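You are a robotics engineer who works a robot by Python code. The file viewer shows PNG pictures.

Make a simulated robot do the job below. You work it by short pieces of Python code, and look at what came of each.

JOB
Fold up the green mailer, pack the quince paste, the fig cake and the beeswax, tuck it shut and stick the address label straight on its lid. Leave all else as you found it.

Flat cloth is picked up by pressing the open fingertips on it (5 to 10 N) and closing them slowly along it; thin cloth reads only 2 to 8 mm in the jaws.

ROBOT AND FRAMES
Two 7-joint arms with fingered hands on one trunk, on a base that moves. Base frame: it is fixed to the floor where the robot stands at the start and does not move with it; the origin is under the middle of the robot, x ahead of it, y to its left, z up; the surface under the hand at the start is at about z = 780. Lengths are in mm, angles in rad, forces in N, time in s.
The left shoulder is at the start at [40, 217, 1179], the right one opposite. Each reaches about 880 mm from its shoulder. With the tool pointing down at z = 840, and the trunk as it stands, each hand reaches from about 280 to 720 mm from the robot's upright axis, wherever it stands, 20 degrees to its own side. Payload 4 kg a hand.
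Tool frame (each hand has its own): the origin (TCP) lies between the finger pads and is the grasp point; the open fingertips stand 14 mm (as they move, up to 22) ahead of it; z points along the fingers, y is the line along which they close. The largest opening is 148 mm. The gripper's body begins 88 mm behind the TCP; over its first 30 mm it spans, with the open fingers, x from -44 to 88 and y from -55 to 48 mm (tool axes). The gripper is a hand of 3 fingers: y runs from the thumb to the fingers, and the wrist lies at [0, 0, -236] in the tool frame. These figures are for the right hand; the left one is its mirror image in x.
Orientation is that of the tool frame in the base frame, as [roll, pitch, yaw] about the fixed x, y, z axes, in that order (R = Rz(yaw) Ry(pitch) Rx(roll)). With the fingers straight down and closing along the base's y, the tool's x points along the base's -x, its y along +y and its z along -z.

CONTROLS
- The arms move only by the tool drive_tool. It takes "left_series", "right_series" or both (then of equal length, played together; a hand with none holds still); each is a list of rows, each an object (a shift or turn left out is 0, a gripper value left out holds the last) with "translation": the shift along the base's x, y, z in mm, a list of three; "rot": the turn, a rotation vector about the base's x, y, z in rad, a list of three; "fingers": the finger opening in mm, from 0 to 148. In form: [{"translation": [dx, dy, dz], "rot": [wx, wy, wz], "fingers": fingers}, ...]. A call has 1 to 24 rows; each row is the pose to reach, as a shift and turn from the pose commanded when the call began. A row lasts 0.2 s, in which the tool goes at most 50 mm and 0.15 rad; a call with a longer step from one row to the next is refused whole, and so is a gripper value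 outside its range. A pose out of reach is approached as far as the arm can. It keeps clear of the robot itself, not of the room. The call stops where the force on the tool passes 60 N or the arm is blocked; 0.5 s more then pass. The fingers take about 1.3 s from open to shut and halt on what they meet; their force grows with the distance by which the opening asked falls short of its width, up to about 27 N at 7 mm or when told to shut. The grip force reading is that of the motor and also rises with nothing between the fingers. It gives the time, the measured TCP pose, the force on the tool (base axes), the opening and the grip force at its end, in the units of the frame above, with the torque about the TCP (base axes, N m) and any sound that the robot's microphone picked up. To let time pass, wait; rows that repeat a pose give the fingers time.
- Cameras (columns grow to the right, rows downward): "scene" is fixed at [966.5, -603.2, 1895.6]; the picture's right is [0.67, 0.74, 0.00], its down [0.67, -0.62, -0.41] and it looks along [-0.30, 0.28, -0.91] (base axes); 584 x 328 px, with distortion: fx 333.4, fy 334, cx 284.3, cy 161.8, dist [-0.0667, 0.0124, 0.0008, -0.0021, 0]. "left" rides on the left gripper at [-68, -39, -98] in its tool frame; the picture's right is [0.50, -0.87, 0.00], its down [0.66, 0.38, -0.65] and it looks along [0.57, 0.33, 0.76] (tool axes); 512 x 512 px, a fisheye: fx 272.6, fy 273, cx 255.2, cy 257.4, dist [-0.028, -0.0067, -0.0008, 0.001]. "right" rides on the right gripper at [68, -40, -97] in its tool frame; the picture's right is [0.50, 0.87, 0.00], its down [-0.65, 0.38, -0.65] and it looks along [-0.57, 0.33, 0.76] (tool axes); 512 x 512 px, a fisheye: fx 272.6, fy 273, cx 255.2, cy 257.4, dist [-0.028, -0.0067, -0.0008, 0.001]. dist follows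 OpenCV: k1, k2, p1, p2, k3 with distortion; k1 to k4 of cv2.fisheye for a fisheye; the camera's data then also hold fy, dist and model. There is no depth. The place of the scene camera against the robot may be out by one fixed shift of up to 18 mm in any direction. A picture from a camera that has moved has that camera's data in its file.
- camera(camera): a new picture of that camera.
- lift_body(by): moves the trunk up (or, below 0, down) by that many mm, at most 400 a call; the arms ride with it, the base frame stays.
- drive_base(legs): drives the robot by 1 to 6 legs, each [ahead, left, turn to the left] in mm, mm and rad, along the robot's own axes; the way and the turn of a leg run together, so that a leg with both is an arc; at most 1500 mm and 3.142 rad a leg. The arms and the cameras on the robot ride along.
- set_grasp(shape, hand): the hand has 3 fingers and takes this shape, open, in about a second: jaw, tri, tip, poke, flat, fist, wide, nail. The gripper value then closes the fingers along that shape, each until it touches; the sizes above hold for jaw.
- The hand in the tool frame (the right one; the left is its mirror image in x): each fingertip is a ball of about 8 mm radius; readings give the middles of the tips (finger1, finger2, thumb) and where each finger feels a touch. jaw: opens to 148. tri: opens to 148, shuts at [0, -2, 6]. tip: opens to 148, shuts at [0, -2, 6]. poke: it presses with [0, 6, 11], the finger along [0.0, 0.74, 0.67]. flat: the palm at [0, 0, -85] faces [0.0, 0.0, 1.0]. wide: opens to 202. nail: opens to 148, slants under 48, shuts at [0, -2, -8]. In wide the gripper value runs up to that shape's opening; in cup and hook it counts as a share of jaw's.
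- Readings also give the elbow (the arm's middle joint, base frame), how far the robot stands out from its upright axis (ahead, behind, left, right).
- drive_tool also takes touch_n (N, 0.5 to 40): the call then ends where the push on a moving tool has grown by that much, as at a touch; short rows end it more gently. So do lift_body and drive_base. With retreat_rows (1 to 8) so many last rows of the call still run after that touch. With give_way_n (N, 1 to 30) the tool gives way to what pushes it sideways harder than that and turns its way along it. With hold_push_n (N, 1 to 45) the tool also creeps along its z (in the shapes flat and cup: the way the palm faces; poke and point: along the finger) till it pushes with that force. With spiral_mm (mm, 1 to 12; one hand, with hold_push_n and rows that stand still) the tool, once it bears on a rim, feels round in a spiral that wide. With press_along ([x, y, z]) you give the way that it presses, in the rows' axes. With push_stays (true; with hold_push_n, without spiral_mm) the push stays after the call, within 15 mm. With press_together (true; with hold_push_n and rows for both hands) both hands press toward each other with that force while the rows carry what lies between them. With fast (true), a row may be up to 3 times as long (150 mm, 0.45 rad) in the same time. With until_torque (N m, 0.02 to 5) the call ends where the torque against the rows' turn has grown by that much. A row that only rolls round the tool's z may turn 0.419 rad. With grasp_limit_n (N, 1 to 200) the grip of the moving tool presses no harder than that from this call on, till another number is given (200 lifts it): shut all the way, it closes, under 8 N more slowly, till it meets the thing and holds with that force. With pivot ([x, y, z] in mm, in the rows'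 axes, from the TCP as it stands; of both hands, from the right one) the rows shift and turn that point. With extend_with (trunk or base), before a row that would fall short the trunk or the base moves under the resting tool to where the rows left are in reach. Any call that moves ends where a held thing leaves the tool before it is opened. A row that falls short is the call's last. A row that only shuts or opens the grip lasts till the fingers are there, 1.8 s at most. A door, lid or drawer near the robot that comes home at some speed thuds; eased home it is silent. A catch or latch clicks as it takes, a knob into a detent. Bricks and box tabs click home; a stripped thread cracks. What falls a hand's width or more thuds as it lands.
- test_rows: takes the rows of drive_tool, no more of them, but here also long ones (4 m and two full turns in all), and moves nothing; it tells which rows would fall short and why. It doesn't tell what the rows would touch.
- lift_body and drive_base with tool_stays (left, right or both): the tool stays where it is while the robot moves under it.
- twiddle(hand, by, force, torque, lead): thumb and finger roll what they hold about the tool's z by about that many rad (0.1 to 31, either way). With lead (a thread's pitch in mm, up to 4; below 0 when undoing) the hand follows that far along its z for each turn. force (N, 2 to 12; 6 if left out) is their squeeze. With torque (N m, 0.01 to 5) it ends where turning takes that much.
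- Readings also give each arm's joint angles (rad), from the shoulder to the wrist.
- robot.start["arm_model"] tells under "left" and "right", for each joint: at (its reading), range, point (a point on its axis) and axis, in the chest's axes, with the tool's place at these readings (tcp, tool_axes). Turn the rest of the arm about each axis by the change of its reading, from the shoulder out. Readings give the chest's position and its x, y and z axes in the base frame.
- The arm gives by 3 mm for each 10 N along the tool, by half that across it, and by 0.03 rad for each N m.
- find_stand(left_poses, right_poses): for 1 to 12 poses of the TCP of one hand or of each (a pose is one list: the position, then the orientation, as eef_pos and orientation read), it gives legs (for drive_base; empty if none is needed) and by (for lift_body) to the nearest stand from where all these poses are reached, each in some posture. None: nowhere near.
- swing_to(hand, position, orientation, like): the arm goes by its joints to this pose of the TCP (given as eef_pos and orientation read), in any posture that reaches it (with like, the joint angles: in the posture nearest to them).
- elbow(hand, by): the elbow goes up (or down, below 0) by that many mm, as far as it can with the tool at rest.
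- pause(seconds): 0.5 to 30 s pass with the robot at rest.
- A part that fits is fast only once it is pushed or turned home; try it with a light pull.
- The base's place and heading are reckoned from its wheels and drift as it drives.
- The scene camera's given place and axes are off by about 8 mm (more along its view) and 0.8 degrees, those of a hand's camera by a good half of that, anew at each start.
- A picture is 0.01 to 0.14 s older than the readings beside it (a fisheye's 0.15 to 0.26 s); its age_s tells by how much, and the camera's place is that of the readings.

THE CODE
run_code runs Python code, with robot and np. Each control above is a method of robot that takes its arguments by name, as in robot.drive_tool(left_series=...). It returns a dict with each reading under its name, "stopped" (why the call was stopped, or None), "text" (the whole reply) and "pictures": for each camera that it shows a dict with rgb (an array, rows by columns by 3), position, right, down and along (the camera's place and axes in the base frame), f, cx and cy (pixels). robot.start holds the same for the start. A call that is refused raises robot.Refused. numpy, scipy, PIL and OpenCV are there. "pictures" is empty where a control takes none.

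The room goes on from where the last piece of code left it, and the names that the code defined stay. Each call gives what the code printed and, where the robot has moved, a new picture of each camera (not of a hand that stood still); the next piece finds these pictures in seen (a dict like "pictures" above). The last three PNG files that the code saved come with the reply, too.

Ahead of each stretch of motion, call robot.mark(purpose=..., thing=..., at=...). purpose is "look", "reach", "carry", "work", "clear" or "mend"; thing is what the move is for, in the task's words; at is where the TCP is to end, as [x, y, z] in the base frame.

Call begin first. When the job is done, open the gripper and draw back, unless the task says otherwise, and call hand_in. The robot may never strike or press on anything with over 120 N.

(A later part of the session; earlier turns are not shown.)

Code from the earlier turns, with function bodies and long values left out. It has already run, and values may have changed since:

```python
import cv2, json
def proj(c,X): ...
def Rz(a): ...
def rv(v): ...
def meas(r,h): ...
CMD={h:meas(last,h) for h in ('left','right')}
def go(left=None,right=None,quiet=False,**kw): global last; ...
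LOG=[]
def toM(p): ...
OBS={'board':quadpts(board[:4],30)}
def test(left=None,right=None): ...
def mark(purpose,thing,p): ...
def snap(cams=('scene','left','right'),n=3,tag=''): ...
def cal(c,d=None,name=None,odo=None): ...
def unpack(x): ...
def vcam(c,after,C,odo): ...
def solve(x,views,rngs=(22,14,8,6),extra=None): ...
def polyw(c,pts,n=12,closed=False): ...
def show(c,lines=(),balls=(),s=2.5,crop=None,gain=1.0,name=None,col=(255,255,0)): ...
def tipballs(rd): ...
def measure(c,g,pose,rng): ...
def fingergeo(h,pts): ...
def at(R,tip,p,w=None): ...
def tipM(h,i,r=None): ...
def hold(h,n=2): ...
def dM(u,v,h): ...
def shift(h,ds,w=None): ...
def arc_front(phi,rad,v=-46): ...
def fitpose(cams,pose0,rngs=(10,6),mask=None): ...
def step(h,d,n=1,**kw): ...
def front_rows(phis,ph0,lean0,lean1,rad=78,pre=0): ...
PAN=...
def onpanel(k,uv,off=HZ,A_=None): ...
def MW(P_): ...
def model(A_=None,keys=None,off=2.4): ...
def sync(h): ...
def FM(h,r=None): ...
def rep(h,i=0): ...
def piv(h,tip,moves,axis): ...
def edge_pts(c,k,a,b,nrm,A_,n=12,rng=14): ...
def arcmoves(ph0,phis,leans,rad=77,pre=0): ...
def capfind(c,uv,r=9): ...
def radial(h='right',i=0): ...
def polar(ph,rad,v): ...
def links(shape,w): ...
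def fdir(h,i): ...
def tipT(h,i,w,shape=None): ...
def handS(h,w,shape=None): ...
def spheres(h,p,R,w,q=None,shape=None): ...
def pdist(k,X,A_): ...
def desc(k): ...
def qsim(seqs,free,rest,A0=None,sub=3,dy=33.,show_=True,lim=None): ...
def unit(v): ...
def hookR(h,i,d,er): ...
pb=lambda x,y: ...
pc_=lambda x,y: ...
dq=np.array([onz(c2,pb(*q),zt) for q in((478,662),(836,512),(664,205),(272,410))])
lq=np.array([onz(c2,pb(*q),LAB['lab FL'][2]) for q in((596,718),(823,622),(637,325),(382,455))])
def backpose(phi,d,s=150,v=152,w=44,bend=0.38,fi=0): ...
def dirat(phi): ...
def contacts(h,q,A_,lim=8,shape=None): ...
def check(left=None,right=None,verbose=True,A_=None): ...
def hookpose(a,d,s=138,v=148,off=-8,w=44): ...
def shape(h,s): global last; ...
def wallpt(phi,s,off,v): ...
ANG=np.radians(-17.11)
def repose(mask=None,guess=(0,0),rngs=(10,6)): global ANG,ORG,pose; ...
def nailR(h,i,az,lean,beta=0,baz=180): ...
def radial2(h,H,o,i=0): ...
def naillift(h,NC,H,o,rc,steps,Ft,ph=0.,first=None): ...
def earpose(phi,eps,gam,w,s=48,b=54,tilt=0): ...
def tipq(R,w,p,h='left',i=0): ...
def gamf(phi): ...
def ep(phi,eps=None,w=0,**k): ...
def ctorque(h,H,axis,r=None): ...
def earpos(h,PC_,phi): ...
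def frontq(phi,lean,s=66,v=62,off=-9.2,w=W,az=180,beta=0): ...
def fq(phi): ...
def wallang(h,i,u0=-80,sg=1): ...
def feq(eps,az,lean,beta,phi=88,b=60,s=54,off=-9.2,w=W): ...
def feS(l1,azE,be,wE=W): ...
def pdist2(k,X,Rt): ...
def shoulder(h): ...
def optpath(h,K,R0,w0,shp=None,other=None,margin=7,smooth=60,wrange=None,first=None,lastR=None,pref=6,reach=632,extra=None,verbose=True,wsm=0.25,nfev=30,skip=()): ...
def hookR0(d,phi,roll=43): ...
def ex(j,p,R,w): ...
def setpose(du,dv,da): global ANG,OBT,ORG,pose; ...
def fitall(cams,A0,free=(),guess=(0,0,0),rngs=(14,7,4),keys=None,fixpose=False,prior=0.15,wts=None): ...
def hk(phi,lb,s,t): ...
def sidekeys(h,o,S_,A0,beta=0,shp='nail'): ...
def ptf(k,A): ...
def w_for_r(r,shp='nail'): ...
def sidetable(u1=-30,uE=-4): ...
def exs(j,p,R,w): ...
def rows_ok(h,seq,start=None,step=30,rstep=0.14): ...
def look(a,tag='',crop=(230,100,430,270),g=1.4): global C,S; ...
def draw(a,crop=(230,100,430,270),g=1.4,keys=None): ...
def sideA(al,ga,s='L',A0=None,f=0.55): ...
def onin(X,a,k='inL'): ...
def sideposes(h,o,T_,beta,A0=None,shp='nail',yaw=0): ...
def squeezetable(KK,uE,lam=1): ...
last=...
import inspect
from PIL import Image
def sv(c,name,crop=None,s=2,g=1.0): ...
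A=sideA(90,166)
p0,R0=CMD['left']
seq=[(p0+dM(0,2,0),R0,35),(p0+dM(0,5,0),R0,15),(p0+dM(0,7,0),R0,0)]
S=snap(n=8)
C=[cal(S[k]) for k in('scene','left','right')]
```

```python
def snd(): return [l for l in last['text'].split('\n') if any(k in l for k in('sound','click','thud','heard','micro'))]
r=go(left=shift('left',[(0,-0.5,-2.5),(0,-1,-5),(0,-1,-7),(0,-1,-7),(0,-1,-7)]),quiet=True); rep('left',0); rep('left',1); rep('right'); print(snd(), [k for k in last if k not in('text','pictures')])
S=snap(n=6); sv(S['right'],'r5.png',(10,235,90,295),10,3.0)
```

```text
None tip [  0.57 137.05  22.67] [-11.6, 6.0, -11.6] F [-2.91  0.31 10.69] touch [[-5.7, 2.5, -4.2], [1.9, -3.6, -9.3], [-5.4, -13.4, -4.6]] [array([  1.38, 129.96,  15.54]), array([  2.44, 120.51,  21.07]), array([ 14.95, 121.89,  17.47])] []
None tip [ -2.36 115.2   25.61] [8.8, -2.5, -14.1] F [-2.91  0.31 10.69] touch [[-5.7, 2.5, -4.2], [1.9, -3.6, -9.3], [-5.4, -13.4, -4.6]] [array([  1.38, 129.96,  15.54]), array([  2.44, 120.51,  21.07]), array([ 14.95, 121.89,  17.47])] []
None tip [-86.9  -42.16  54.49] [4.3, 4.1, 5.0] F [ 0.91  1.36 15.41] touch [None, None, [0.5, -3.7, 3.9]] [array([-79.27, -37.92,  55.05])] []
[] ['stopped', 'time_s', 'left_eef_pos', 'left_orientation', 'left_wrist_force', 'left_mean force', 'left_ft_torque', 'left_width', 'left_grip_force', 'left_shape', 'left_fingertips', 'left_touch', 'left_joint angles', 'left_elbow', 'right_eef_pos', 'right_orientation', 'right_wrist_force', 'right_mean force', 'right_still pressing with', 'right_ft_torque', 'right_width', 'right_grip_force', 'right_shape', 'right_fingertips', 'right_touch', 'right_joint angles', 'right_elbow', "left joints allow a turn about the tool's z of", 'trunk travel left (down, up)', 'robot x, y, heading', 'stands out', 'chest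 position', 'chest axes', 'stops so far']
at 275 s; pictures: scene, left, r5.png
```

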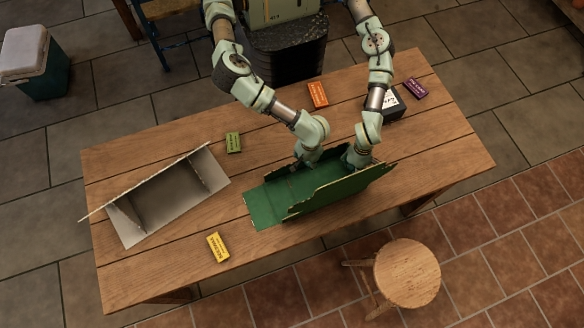

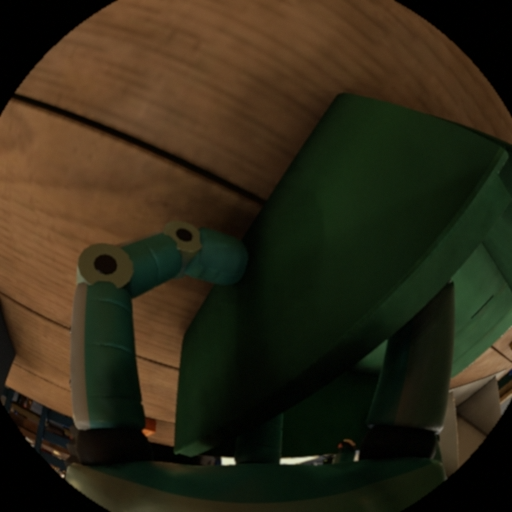

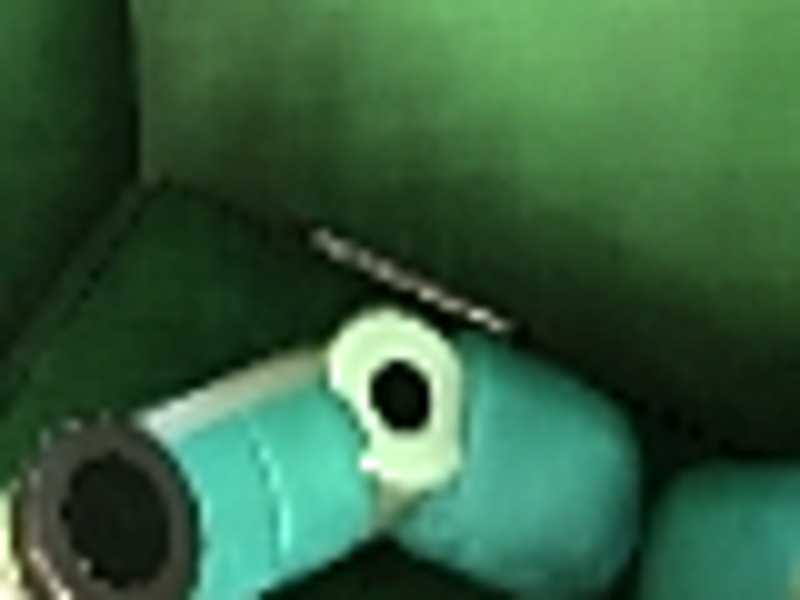

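```python
idx=[i for i,L in enumerate(LOG) if 'right' in L and np.linalg.norm(L['right']['position']-S['right']['position'])<25]
print([(i,LOG[i]['read']['time_s'],LOG[i]['right']['position'].round(0).tolist()) for i in idx])
ims=[]
sel=idx[-16:]
for i in sel:
    im=np.clip(LOG[i]['right']['rgb'][225:295,0:90].astype(float)*3,0,255).astype(np.uint8)
    im=cv2.resize(im,None,fx=4,fy=4,interpolation=cv2.INTER_CUBIC); cv2.putText(im,'%d %.0f'%(i,LOG[i]['read']['time_s']),(5,20),0,0.6,(255,255,0),1); ims.append(im)
while len(ims)%4: ims.append(ims[0]*0)
Image.fromarray(np.vstack([np.hstack(ims[i:i+4]) for i in range(0,len(ims),4)])).save('cmp1.png')
```

```text
[(59, 222.3, [678.0, -299.0, 943.0]), (60, 224.8, [693.0, -304.0, 935.0]), (61, 232.4, [693.0, -304.0, 935.0]), (63, 240.4, [692.0, -303.0, 936.0]), (64, 244.2, [692.0, -304.0, 935.0]), (65, 246.2, [693.0, -306.0, 935.0]), (66, 247.8, [693.0, -306.0, 935.0]), (67, 250.0, [693.0, -306.0, 935.0]), (68, 252.0, [691.0, -304.0, 934.0]), (69, 255.9, [693.0, -306.0, 935.0]), (70, 258.2, [692.0, -306.0, 935.0]), (71, 259.6, [691.0, -306.0, 935.0]), (72, 261.8, [693.0, -306.0, 935.0]), (73, 265.7, [695.0, -305.0, 936.0]), (74, 267.7, [695.0, -305.0, 936.0]), (75, 267.7, [695.0, -305.0, 936.0]), (76, 267.7, [695.0, -305.0, 936.0]), (77, 274.2, [695.0, -306.0, 936.0]), (78, 274.2, [695.0, -306.0, 936.0]), (79, 275.4, [694.0, -305.0, 935.0])]
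at 275 s; pictures: cmp1.png
```

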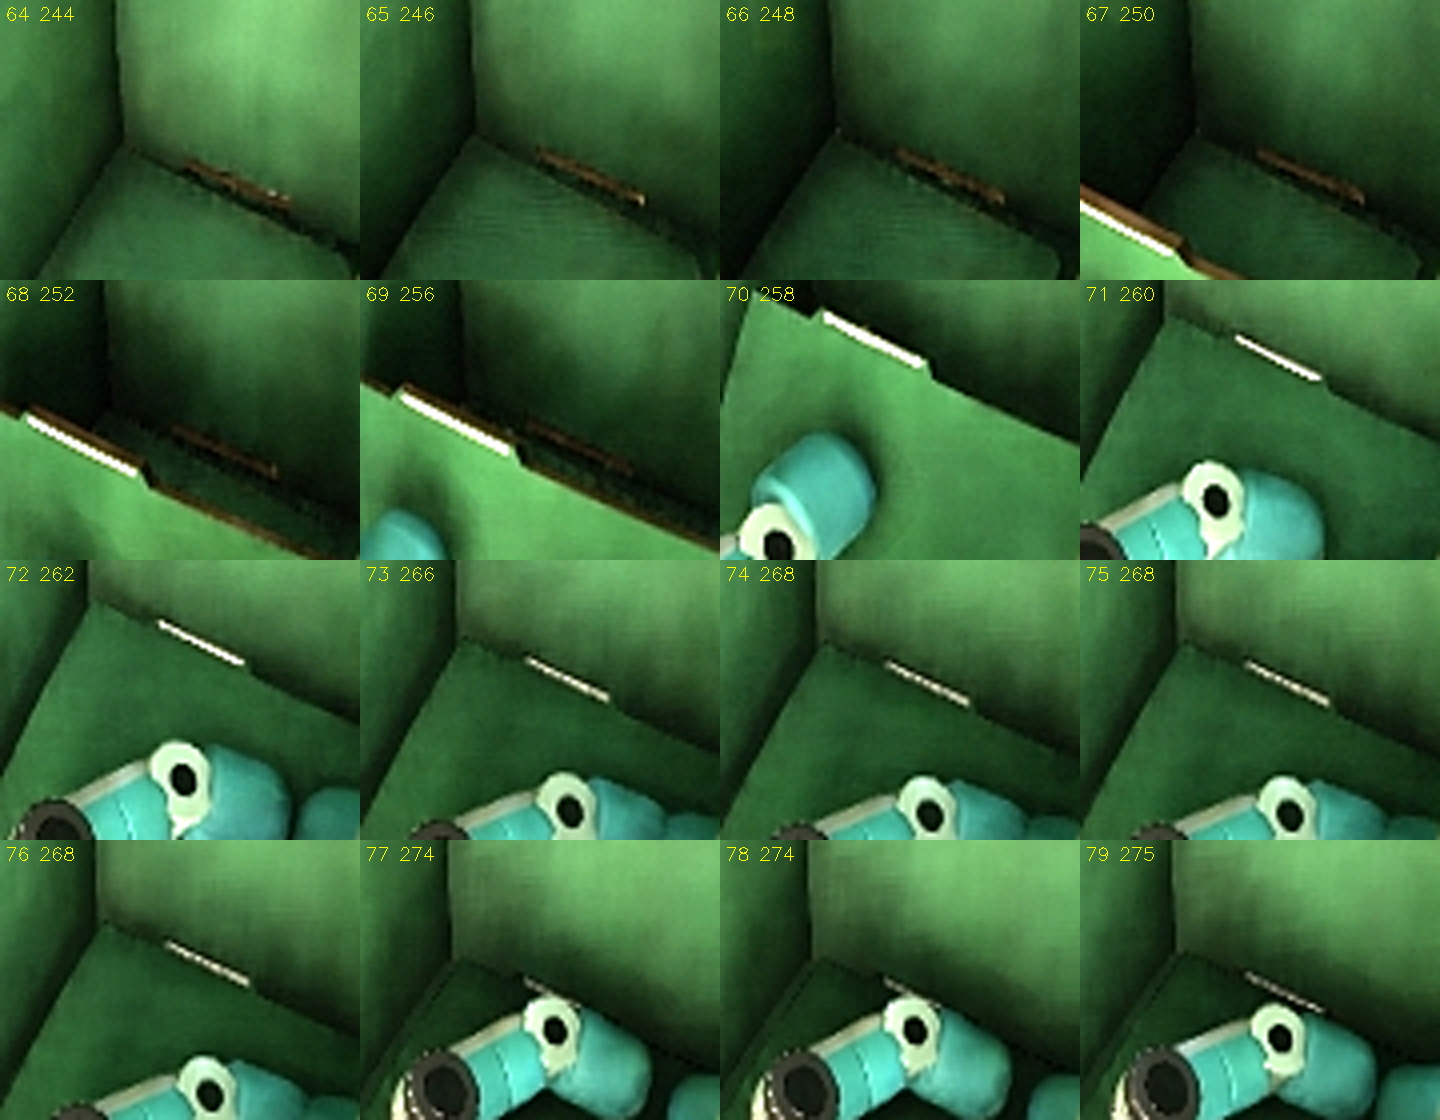

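```python
def rect(c,u0,u1,v0,v1,h=2.4,s=6,g=2.5):
    us=np.arange(u1,u0,-1/s); vs=np.arange(v1,v0,-1/s); U,V=np.meshgrid(us,vs,indexing='ij')
    X=MW(np.c_[U.ravel(),V.ravel(),np.full(U.size,h)]); uv=proj(c,X).reshape(U.shape+(2,)).astype(np.float32)
    im=cv2.remap(c['rgb'].astype(np.float32),uv[...,0],uv[...,1],cv2.INTER_CUBIC); im=np.clip(im*g,0,255).astype(np.uint8).copy()
    for v in range(int(np.ceil(v0/10)*10),int(v1)+1,10):
        x=int((v1-v)*s); cv2.line(im,(x,0),(x,14),(255,255,0),1); cv2.putText(im,str(v),(x-14,28),0,0.4,(255,255,0),1)
    for u in range(int(np.ceil(u0/20)*20),int(u1)+1,20):
        y=int((u1-u)*s); cv2.line(im,(0,y),(10,y),(255,255,0),1); cv2.putText(im,str(u),(12,y+4),0,0.4,(255,255,0),1)
    return im
rows=[]
for i in (65,66,76,78,79):
    c=cal(LOG[i]['right'])
    rows.append(np.vstack([rect(c,10,95,95,140,s=5),rect(c,-75,5,-140,-95,s=5,g=1.6)]))
Image.fromarray(np.hstack(rows)).save('cmp2.png')
```

```text
at 275 s; pictures: cmp2.png
```

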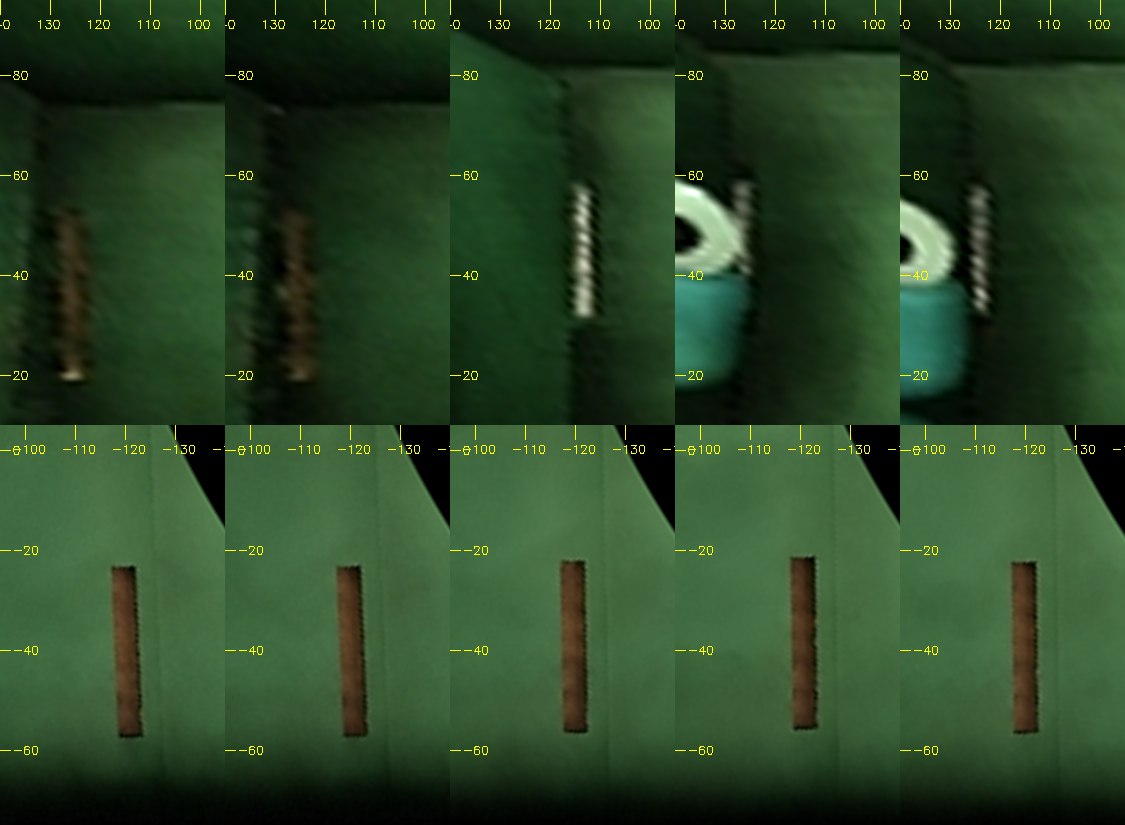

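```python
from scipy.ndimage import map_coordinates
ends={68:((28,417-280),(137,473-280)),69:((402-360,396-280),(512-360,450-280)),70:((825-720,316-280),(922-720,363-280)),71:((1238-1080,338-280),(1318-1080,378-280)),72:((160,623-560),(243,663-560)),73:((528-360,660-560),(608-360,698-560)),76:((167,944-840),(247,982-840)),78:((885-720,980-840),(905-720,990-840)),79:((1247-1080,975-840),(1322-1080,1008-840))}
for i,(a,b) in ends.items():
    im=(LOG[i]['right']['rgb'].astype(float)/255)**2.2
    a=np.array(a)/4+[0,225]-0.4; b=np.array(b)/4+[0,225]-0.4
    t=(b-a)/np.linalg.norm(b-a); n=np.array([-t[1],t[0]])
    ss=np.arange(-8,8.01,0.25); P=np.array([[a+(b-a)*f+n*s for s in ss] for f in np.linspace(0.15,0.85,15)])
    pr=np.stack([map_coordinates(im[...,k],[P[...,1],P[...,0]],order=1).mean(0) for k in range(3)],1)
    gl=pr[(ss>4)&(ss<7)].mean(0); fl=pr[(ss<-4)].mean(0)
    ex_=(pr[abs(ss)<4,0]-np.interp(ss[abs(ss)<4],[-4,4],[fl[0],gl[0]])).sum()*0.25
    print(i,'len %.1f'%np.linalg.norm(b-a),'excess %.3f'%ex_,'panel',gl.round(4),'ratio %.1f'%(ex_/gl[1]),'peak',pr[:,0].max().round(3))
```

```text
68 len 30.6 excess 0.689 panel [0.01 0.04 0.01] ratio 18.9 peak 0.45
69 len 30.6 excess 0.744 panel [0.01 0.04 0.01] ratio 16.6 peak 0.446
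70 len 26.9 excess 0.766 panel [0.01 0.04 0.01] ratio 19.0 peak 0.459
71 len 22.4 excess 0.217 panel [0.   0.01 0.  ] ratio 17.7 peak 0.16
72 len 23.0 excess 0.186 panel [0.   0.01 0.  ] ratio 17.4 peak 0.139
73 len 22.1 excess 0.070 panel [0.   0.01 0.  ] ratio 12.3 peak 0.051
76 len 22.1 excess 0.054 panel [0.   0.01 0.  ] ratio 10.8 peak 0.039
78 len 5.6 excess -0.097 panel [0.03 0.04 0.03] ratio -2.2 peak 0.037
79 len 20.5 excess -0.110 panel [0.03 0.05 0.03] ratio -2.1 peak 0.043
at 275 s; pictures: none, as the robot has not moved
```

```python
np.set_printoptions(precision=4,suppress=True,linewidth=200)
for i in (72,76,79):
    a,b=ends[i]; im=(LOG[i]['right']['rgb'].astype(float)/255)**2.2
    a=np.array(a)/4+[0,225]-0.4; b=np.array(b)/4+[0,225]-0.4
    t=(b-a)/np.linalg.norm(b-a); n=np.array([-t[1],t[0]]); ss=np.arange(-4,4.01,0.5)
    for f0,f1 in((0.08,0.35),(0.75,0.95),(-0.6,-0.2)):
        P=np.array([[a+(b-a)*f+n*s for s in ss] for f in np.linspace(f0,f1,10)])
        print(i,f0,'R',(1000*map_coordinates(im[...,0],[P[...,1],P[...,0]],order=1).mean(0)).round(0).astype(int))
        print(i,f0,'G',(1000*map_coordinates(im[...,1],[P[...,1],P[...,0]],order=1).mean(0)).round(0).astype(int))
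np.set_printoptions(precision=2)
```

```text
72 0.08 R [  3   3   3   2   2   2  14  62 108  75  24   5   1   1   1   2   2]
72 0.08 G [ 10  10   9   7   5   4  17  69 119  85  31  10   6   7   8   9  10]
72 0.75 R [  2   2   2   1   1   3  15  61 128 140  74  14   2   1   2   2   2]
72 0.75 G [  6   6   5   4   4   5  18  66 137 151  82  19   6   7   9  10  10]
72 -0.6 R [4 3 3 2 2 2 1 1 1 1 1 1 2 2 2 2 2]
72 -0.6 G [11  9  8  7  6  5  5  4  4  4  3  4  6  9 10 11 11]
76 0.08 R [ 2  2  2  1  1  1 10 31 39 23  8  2  1  0  0  1  1]
76 0.08 G [ 6  6  5  4  3  3 12 35 44 27 11  4  2  3  3  4  4]
76 0.75 R [ 1  1  1  1  1  3 15 32 40 32 15  3  0  0  1  1  1]
76 0.75 G [ 4  4  3  3  2  5 17 36 46 38 19  6  3  3  4  4  5]
76 -0.6 R [2 2 2 1 1 1 1 1 1 1 0 0 0 1 1 1 1]
76 -0.6 G [7 6 5 4 4 3 3 3 3 2 2 2 3 3 4 4 5]
79 0.08 R [ 1  1  0  0  0  0  2  7 10  9  5  2  0  0  0  0  0]
79 0.08 G [ 2  2  2  2  2  1  4  9 12 11  7  2  1  1  1  1  1]
79 0.75 R [ 0  0  0  0  0  0  0  2 11 21 16  4  0  0  1  1  4]
79 0.75 G [ 2  2  1  1  1  1  1  3 13 23 17  5  1  3  4  6 13]
79 -0.6 R [1 1 1 1 1 1 1 1 0 0 0 0 0 0 0 0 0]
79 -0.6 G [3 3 3 2 2 2 2 2 1 1 1 1 1 1 1 2 2]
at 275 s; pictures: none, as the robot has not moved
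```

```python
def thick(h):
    p,R=meas(last,h); t=last.get(h+'_touch'); return [None if x is None else toM(p+R@np.array(x)).round(1).tolist() for x in (t or [])]
r=go(left=shift('left',[(0,2,2),(0,4,3),(0,6,4),(0,6,4),(0,6,4),(0,6,4)]),quiet=True); print(thick('left'),FM('left'),FM('right'),last['left_fingertips'],last['left_width'],snd())
print(last['text'][-600:])
S=snap(n=6); sv(S['right'],'r6.png',(10,235,90,295),10,3.0)
```

```text
[[1.8, 129.7, 16.6], [-0.1, 120.0, 21.5], [11.7, 121.2, 18.6]] [-0.03 -9.12  2.77] [-0.46  4.27 16.31] [[-10.4, 6.0, -10.0], [8.7, -3.8, -13.5], [-0.5, -19.4, -11.0]] 16.1 []
.2
right_grip_force: 26.8
right_shape: jaw
right_fingertips: [[4.3, 4.1, 5.0], [-4.7, 3.6, 4.9], [0.4, -7.9, 3.1]]
right_touch: [-, -, [-0.3, -3.9, 4.5]]
right_joint angles: [1.763, 0.222, -2.159, 1.182, -1.518, 1.431, 0.307]
right_elbow: [436.5, -315.3, 1178.1]
left joints allow a turn about the tool's z of: [2.618, -3.142]
trunk travel left (down, up): [-297.0, 209.0]
robot x, y, heading: [164.6, 81.3, -0.368]
stands out: [745.0, 276.0, 284.0, 355.0]
chest position: [166.7, 80.0, 1126.2]
chest axes: [[0.9319, -0.3628, -0.0035], [0.3628, 0.9319, 0.0007], [0.003, -0.0019, 1.0]]
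stops so far: 2
at 277 s; pictures: scene, r6.png
```

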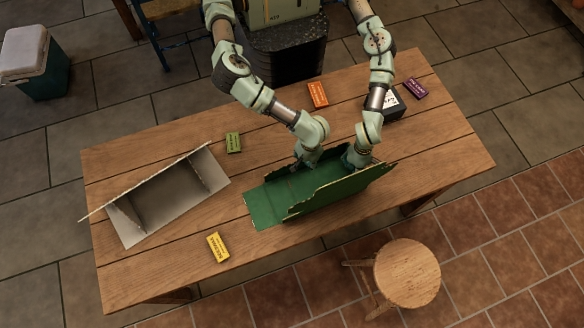

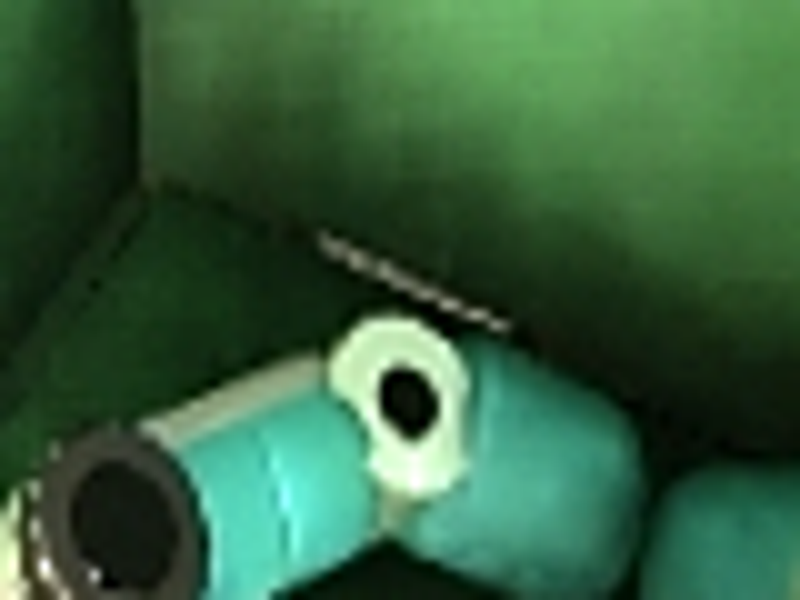

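```python
def rectp(c,h,u0=-85,u1=85,v0=105,v1=140,s=7,g=3.0):
    return rect(c,u0,u1,v0,v1,h=h,s=s,g=g)
ims=[]
for i in (71,72,76,78,79,len(LOG)-1):
    c=cal(LOG[i]['left']); print(i,toM(c['position']))
    ims.append(rectp(c,81.4,s=6))
Image.fromarray(np.hstack(ims)).save('cmp3.png')
```

```text
71 [ 62.5  147.47 133.4 ]
72 [ 60.65 147.21 130.69]
76 [ 57.74 156.33 130.48]
78 [ 60.72 166.28 109.48]
79 [ 60.25 166.75 109.69]
80 [ 60.32 167.72 110.49]
at 277 s; pictures: cmp3.png
```

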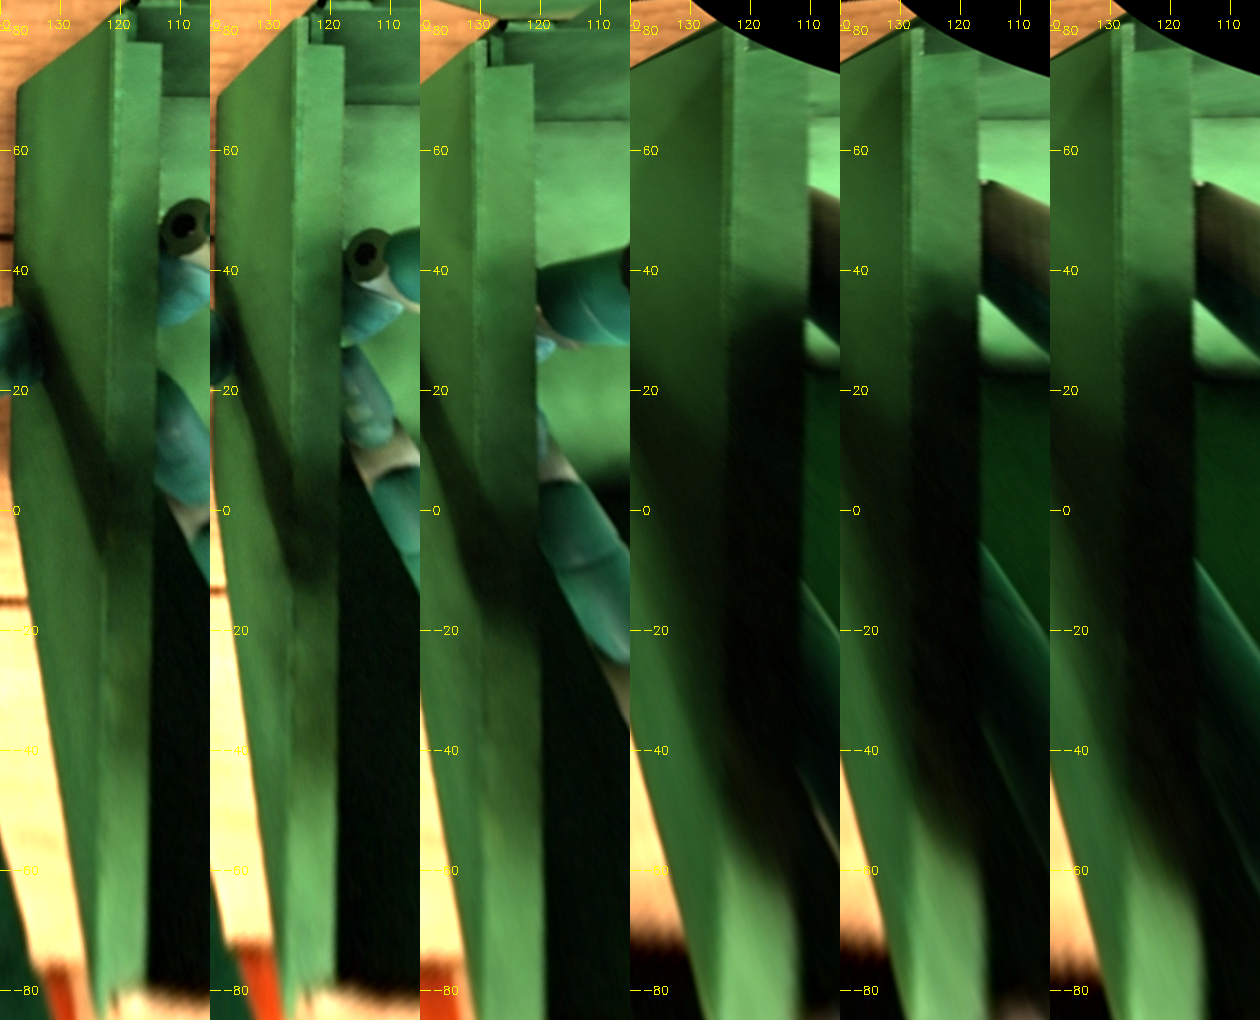

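```python
r=go(left=shift('left',[(0,-3,-4),(0,-4,-8),(0,-4,-12),(0,-4,-16),(0,-4,-19),(0,-4,-19),(0,-4,-19),(0,-4,-19)]),quiet=True); print(r['stopped'],thick('left'),FM('left'),FM('right'),last['left_fingertips'],last['left_width'],snd(),toM(last['left_eef_pos']))
S=snap(n=6); sv(S['right'],'r7.png',(10,235,90,295),10,3.0)
Image.fromarray(np.hstack([rectp(cal(LOG[i]['left']),81.4,s=6,u0=20) for i in (78,79,80,-1)])).save('cmp4.png')
```

```text
None [[1.8, 129.7, 9.4], [4.7, 118.7, 16.0], [11.4, 119.6, 14.6]] [-5.24 -2.73 26.66] [ 1.6   3.12 15.86] [[-10.6, 8.6, -10.6], [6.8, -4.0, -15.8], [0.7, -16.2, -14.8]] 19.0 ['heard: click, click'] [  1.32 121.91   4.3 ]
at 279 s; pictures: scene, left, r7.png, cmp4.png
```

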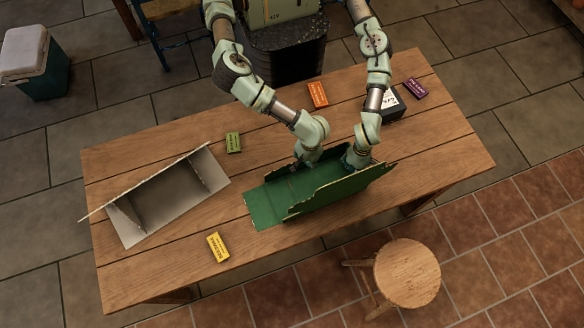

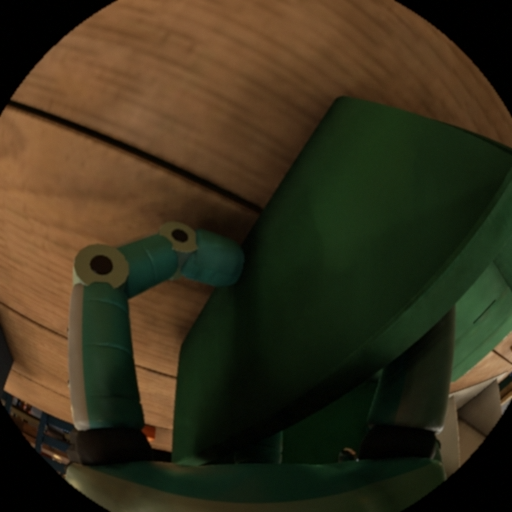

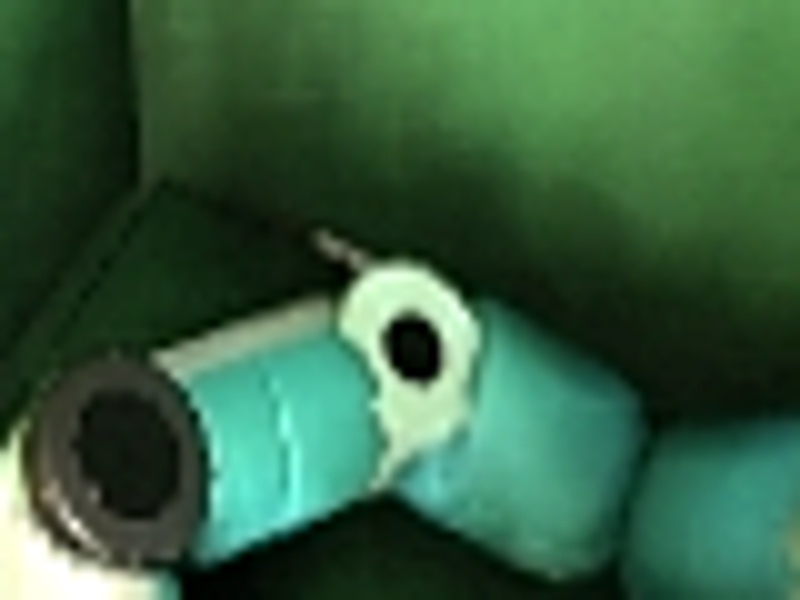

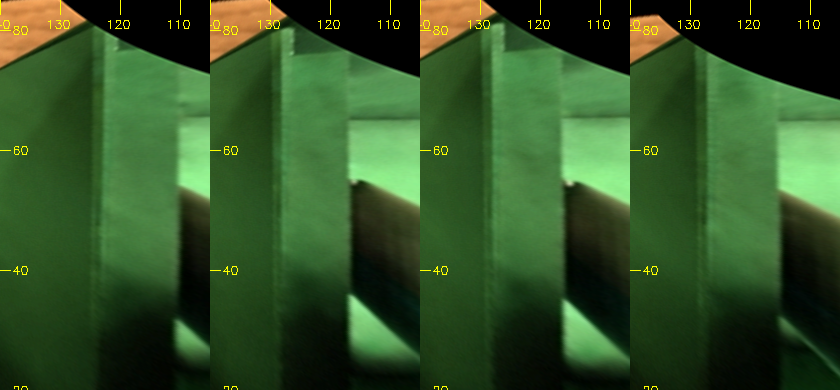

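```python
A=sideA(90,180); A['spL']=90; A['inL']=90; A['feL']=90
C=[cal(S[k]) for k in('scene','left','right')]
x=fitall(C,A,(),keys=['floor','front','outR','inR','feR'])
def topdown(name,extra=(),u0=-700,u1=300,v0=-700,v1=650,s=0.9,marks=()):
    im=rect(C[0],u0,u1,v0,v1,h=0,s=s,g=1.2)
    P=lambda X:(int((v1-X[1])*s),int((u1-X[0])*s))
    for k,v in OBS.items():
        for X in toM(v)[::7]: cv2.circle(im,P(X),1,(0,int(min(255,X[2])),255),-1)
    for h in('left','right'): cv2.circle(im,P(shoulder(h)),8,(255,0,0),2)
    for L in extra:
        for a,b in zip(L,L[1:]): cv2.line(im,P(a),P(b),(255,255,0),1)
    for X in marks: cv2.circle(im,P(X),4,(255,0,255),-1)
    Image.fromarray(im).save(name)
topdown('td.png',[toM(np.array(L)) for L in model(A)])
for k,v in OBS.items(): X=toM(v); print(k,X.min(0),X.max(0))
print(toM(np.array(dq)),toM(np.array(lq)),shoulder('left'),shoulder('right'))
for k in PAN: print(k,np.array(PAN[k][3]).tolist())
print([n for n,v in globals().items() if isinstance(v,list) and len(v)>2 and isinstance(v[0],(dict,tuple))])
```

```text
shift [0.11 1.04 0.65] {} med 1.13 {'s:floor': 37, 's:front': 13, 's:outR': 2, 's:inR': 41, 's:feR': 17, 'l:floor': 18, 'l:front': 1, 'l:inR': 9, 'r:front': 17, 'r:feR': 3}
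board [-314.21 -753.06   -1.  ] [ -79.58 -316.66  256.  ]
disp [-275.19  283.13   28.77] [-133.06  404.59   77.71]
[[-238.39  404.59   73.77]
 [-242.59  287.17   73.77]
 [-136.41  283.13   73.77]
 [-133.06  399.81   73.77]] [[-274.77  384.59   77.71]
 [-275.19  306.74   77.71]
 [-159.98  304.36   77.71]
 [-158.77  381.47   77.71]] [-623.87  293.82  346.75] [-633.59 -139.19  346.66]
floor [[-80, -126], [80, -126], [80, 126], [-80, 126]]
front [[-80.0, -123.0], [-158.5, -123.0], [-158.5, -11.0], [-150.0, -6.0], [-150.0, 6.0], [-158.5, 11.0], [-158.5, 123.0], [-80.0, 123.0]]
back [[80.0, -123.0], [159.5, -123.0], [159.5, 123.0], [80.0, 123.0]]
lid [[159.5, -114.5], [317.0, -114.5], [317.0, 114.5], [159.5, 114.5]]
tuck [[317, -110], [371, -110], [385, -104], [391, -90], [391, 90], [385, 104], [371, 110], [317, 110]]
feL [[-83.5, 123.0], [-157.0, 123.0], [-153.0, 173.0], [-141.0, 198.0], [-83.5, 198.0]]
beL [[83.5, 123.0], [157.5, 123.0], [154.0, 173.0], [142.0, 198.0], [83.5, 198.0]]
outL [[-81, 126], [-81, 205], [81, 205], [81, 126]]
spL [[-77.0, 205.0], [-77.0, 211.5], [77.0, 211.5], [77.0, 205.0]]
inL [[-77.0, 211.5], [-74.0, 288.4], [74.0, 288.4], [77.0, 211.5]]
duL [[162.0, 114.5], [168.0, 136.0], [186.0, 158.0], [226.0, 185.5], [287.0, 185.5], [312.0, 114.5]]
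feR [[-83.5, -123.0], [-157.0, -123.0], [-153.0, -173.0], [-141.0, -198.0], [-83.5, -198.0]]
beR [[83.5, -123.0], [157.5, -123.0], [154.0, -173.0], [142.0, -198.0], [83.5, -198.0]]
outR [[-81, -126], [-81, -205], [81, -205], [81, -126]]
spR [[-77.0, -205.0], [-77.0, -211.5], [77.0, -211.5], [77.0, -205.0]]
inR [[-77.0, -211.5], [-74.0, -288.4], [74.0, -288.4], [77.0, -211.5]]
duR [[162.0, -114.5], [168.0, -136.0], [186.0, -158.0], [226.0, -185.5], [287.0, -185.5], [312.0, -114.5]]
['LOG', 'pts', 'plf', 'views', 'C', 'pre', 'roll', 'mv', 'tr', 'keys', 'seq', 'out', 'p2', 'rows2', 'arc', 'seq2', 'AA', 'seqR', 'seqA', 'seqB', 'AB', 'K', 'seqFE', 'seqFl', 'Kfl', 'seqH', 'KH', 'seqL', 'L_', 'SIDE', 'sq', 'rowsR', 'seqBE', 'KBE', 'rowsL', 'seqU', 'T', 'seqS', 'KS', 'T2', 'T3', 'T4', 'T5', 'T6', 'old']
at 279 s; pictures: td.png
```

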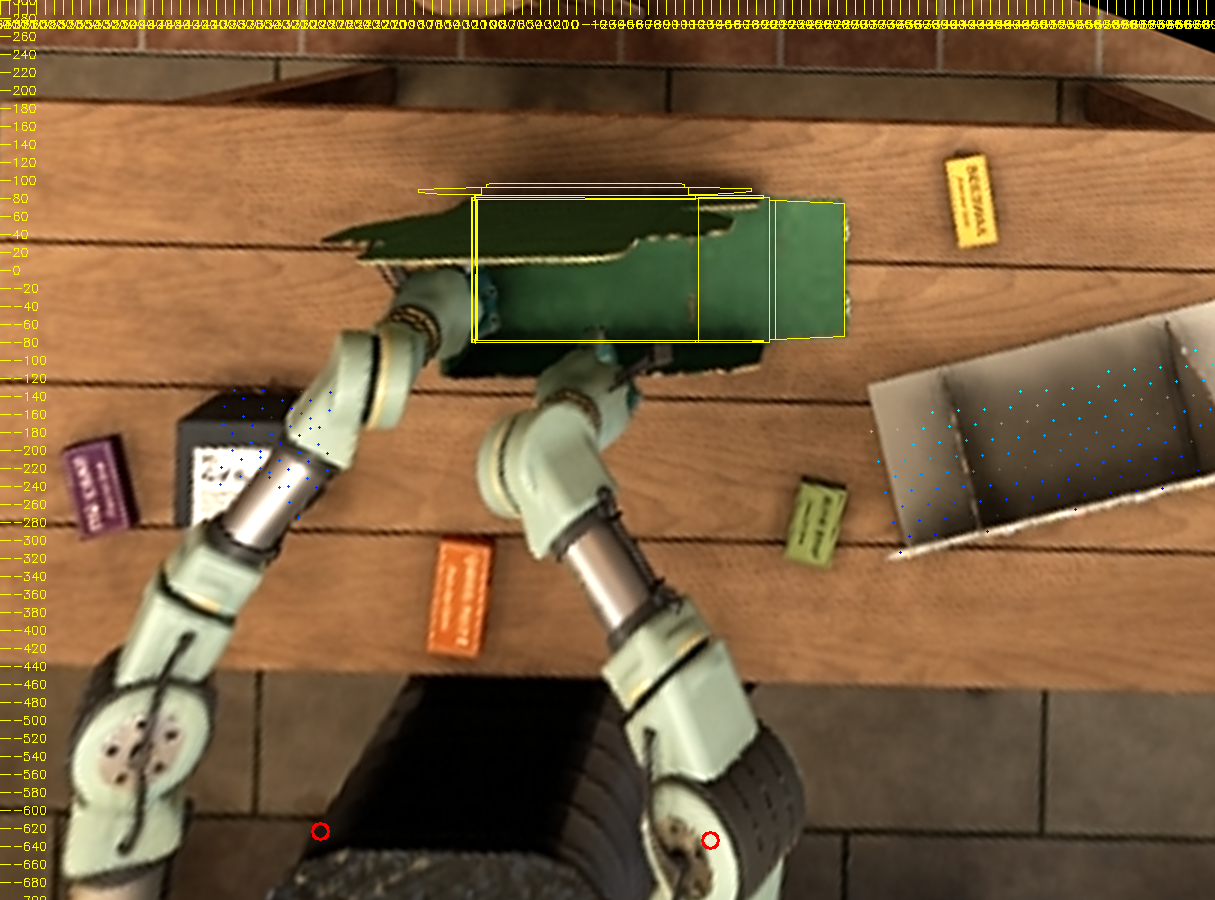

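```python
Q=Rz(-ANG)
def dsc(h,q):
    return 'tcp %s d %s f0az %.0f w %.0f'%(toM(q[0]).round(0),(-(Rz(-ANG)@q[1])[:,2]).round(2),np.degrees(np.arctan2(*(Rz(-ANG)@q[1]@fdir(h,0))[[1,0]])),q[2] if q[2] is not None else -1)
for n in ('seqFE','seqBE','seqFl','seqU','seqS'):
    print(n)
    for q in globals()[n]: print('  ',dsc('left',q), 'tips',[toM(q[0]+q[1]@tipT('left',i,q[2],'nail')).round(0).tolist() for i in range(3)])
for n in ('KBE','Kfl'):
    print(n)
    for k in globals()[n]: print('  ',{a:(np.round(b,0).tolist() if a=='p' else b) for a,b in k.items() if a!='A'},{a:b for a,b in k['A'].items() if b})
for n in ('T','T2','T3','T4','T5','T6'): print(n,globals()[n])
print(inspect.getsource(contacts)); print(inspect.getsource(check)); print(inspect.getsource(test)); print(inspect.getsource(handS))
```

```text
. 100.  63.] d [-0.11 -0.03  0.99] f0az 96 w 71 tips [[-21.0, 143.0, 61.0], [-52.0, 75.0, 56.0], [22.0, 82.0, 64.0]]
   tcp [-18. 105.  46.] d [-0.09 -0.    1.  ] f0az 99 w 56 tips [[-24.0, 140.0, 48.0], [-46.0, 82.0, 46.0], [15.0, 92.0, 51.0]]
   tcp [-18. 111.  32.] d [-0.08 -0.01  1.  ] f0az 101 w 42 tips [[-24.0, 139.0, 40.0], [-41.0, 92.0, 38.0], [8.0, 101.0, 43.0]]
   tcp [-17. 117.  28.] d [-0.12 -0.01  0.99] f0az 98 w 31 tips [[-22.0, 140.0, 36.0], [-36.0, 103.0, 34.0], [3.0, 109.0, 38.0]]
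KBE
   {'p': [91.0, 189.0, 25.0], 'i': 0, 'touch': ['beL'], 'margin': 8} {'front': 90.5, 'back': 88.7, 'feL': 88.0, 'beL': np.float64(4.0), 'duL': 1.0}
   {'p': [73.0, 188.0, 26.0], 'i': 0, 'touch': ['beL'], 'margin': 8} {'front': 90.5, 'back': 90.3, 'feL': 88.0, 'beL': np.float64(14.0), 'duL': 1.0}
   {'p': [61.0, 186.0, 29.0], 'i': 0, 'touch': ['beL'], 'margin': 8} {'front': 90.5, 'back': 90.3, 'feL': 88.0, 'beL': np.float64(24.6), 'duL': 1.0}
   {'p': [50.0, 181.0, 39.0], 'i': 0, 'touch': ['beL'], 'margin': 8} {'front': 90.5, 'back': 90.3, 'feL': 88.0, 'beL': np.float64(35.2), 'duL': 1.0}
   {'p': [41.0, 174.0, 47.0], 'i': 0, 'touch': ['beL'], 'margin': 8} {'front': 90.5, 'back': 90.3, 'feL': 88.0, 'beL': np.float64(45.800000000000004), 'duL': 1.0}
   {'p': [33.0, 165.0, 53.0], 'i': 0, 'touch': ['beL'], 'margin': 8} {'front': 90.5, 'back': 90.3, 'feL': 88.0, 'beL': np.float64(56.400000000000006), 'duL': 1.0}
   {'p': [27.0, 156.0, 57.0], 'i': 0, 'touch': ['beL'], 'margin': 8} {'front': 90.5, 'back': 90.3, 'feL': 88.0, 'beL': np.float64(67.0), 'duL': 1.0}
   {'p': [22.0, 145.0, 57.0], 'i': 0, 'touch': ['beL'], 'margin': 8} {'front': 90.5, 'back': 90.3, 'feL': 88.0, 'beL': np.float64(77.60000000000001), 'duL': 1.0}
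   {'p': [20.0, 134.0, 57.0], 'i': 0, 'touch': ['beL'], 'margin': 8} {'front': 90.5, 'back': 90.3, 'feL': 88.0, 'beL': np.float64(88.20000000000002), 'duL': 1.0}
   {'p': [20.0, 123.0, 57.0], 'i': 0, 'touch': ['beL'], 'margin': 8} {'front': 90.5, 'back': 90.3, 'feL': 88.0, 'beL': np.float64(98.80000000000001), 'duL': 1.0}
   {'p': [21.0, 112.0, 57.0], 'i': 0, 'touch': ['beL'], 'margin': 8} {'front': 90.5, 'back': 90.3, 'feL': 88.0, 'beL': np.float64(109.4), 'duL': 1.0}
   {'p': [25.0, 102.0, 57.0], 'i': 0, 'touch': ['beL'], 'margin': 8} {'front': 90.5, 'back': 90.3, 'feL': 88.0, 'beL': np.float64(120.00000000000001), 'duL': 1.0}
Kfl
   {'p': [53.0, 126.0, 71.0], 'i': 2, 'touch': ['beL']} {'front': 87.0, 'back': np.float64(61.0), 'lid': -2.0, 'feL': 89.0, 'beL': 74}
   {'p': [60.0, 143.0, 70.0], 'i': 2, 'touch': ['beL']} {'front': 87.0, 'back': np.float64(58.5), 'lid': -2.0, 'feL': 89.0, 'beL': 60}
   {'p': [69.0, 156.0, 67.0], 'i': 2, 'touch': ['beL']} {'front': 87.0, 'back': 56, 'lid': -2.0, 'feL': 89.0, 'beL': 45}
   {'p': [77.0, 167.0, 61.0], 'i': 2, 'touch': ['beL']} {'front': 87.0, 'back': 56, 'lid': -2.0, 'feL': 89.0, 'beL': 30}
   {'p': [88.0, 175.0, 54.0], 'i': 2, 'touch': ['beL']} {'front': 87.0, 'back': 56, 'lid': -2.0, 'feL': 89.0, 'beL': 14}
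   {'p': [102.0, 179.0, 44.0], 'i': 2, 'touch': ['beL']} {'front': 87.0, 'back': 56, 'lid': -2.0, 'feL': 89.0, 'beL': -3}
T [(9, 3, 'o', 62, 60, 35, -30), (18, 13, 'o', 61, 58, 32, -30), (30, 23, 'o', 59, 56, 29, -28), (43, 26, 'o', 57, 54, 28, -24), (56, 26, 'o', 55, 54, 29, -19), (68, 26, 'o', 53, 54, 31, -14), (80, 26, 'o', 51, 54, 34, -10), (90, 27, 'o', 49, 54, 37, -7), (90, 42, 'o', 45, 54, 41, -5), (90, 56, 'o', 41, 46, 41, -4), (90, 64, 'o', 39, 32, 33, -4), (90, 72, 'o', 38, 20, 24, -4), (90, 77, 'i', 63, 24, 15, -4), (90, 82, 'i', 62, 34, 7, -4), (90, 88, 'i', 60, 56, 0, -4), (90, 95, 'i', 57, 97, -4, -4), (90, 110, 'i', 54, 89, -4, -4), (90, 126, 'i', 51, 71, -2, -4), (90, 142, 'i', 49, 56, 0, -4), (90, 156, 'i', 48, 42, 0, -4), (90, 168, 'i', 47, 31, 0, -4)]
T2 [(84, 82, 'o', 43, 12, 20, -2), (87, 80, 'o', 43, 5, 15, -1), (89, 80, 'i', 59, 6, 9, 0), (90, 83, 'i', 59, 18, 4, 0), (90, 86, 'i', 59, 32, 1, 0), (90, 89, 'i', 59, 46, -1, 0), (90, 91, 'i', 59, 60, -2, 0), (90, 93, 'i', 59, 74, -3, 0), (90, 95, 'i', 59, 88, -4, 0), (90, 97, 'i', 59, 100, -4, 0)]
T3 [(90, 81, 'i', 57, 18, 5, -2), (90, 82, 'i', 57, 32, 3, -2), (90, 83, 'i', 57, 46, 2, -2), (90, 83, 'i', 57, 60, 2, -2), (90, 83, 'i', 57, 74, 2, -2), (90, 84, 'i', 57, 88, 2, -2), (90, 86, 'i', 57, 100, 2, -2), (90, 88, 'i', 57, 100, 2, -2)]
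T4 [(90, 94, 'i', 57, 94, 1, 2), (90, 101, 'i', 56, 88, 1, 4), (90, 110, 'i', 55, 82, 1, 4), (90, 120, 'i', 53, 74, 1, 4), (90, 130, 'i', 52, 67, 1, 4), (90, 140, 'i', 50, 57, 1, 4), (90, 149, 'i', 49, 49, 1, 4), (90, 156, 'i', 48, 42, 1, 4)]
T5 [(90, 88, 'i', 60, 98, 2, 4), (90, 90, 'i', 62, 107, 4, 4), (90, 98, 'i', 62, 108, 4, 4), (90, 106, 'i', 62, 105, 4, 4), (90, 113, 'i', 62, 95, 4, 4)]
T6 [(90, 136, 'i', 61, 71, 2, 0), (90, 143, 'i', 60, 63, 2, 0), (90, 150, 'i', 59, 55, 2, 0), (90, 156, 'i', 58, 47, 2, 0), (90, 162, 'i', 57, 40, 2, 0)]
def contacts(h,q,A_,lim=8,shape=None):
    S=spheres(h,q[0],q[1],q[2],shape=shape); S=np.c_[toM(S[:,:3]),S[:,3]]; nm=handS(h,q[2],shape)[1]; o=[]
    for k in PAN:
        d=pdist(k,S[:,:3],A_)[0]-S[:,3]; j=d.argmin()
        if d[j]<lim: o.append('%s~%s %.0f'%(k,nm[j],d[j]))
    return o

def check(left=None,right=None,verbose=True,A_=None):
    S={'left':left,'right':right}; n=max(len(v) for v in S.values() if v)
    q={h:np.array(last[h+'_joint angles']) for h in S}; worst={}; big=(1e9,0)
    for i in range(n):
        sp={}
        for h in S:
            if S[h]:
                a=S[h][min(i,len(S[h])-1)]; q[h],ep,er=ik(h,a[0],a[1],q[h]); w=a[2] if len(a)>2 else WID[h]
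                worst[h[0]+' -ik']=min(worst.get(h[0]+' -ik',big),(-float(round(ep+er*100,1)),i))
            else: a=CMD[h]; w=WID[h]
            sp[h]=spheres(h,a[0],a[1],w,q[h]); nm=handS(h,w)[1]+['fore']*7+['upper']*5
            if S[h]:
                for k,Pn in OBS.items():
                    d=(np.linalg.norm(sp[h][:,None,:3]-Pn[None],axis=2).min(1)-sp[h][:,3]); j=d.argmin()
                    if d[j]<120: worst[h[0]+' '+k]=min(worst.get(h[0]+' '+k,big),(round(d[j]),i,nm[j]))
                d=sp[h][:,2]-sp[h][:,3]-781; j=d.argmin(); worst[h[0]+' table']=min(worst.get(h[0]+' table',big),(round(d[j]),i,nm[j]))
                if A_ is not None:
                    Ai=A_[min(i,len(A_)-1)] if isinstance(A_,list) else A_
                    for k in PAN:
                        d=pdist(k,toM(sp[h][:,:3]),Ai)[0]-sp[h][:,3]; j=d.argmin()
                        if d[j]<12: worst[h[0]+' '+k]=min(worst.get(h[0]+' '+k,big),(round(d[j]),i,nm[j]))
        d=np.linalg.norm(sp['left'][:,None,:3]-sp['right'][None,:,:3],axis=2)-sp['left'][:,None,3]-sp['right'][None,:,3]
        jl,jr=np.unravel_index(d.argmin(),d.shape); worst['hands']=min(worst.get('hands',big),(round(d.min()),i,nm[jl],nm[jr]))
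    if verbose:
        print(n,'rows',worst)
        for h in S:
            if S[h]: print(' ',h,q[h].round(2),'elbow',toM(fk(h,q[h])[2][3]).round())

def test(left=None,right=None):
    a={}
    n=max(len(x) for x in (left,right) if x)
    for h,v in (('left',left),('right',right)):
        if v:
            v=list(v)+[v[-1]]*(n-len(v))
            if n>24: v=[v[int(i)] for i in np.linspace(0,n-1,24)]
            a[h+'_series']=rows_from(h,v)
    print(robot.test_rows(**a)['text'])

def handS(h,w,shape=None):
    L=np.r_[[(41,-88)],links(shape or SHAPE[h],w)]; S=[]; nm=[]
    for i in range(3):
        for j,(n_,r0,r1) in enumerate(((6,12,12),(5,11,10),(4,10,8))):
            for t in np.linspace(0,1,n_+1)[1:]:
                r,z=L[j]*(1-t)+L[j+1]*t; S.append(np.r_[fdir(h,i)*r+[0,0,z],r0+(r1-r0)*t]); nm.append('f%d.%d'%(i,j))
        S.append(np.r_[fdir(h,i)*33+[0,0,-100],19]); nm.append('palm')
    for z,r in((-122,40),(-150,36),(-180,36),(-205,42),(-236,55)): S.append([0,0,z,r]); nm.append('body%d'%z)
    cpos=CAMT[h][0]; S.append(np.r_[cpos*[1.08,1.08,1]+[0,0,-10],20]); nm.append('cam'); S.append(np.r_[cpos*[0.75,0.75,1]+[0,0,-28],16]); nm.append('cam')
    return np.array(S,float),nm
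at 279 s; pictures: none, as the robot has not moved
```

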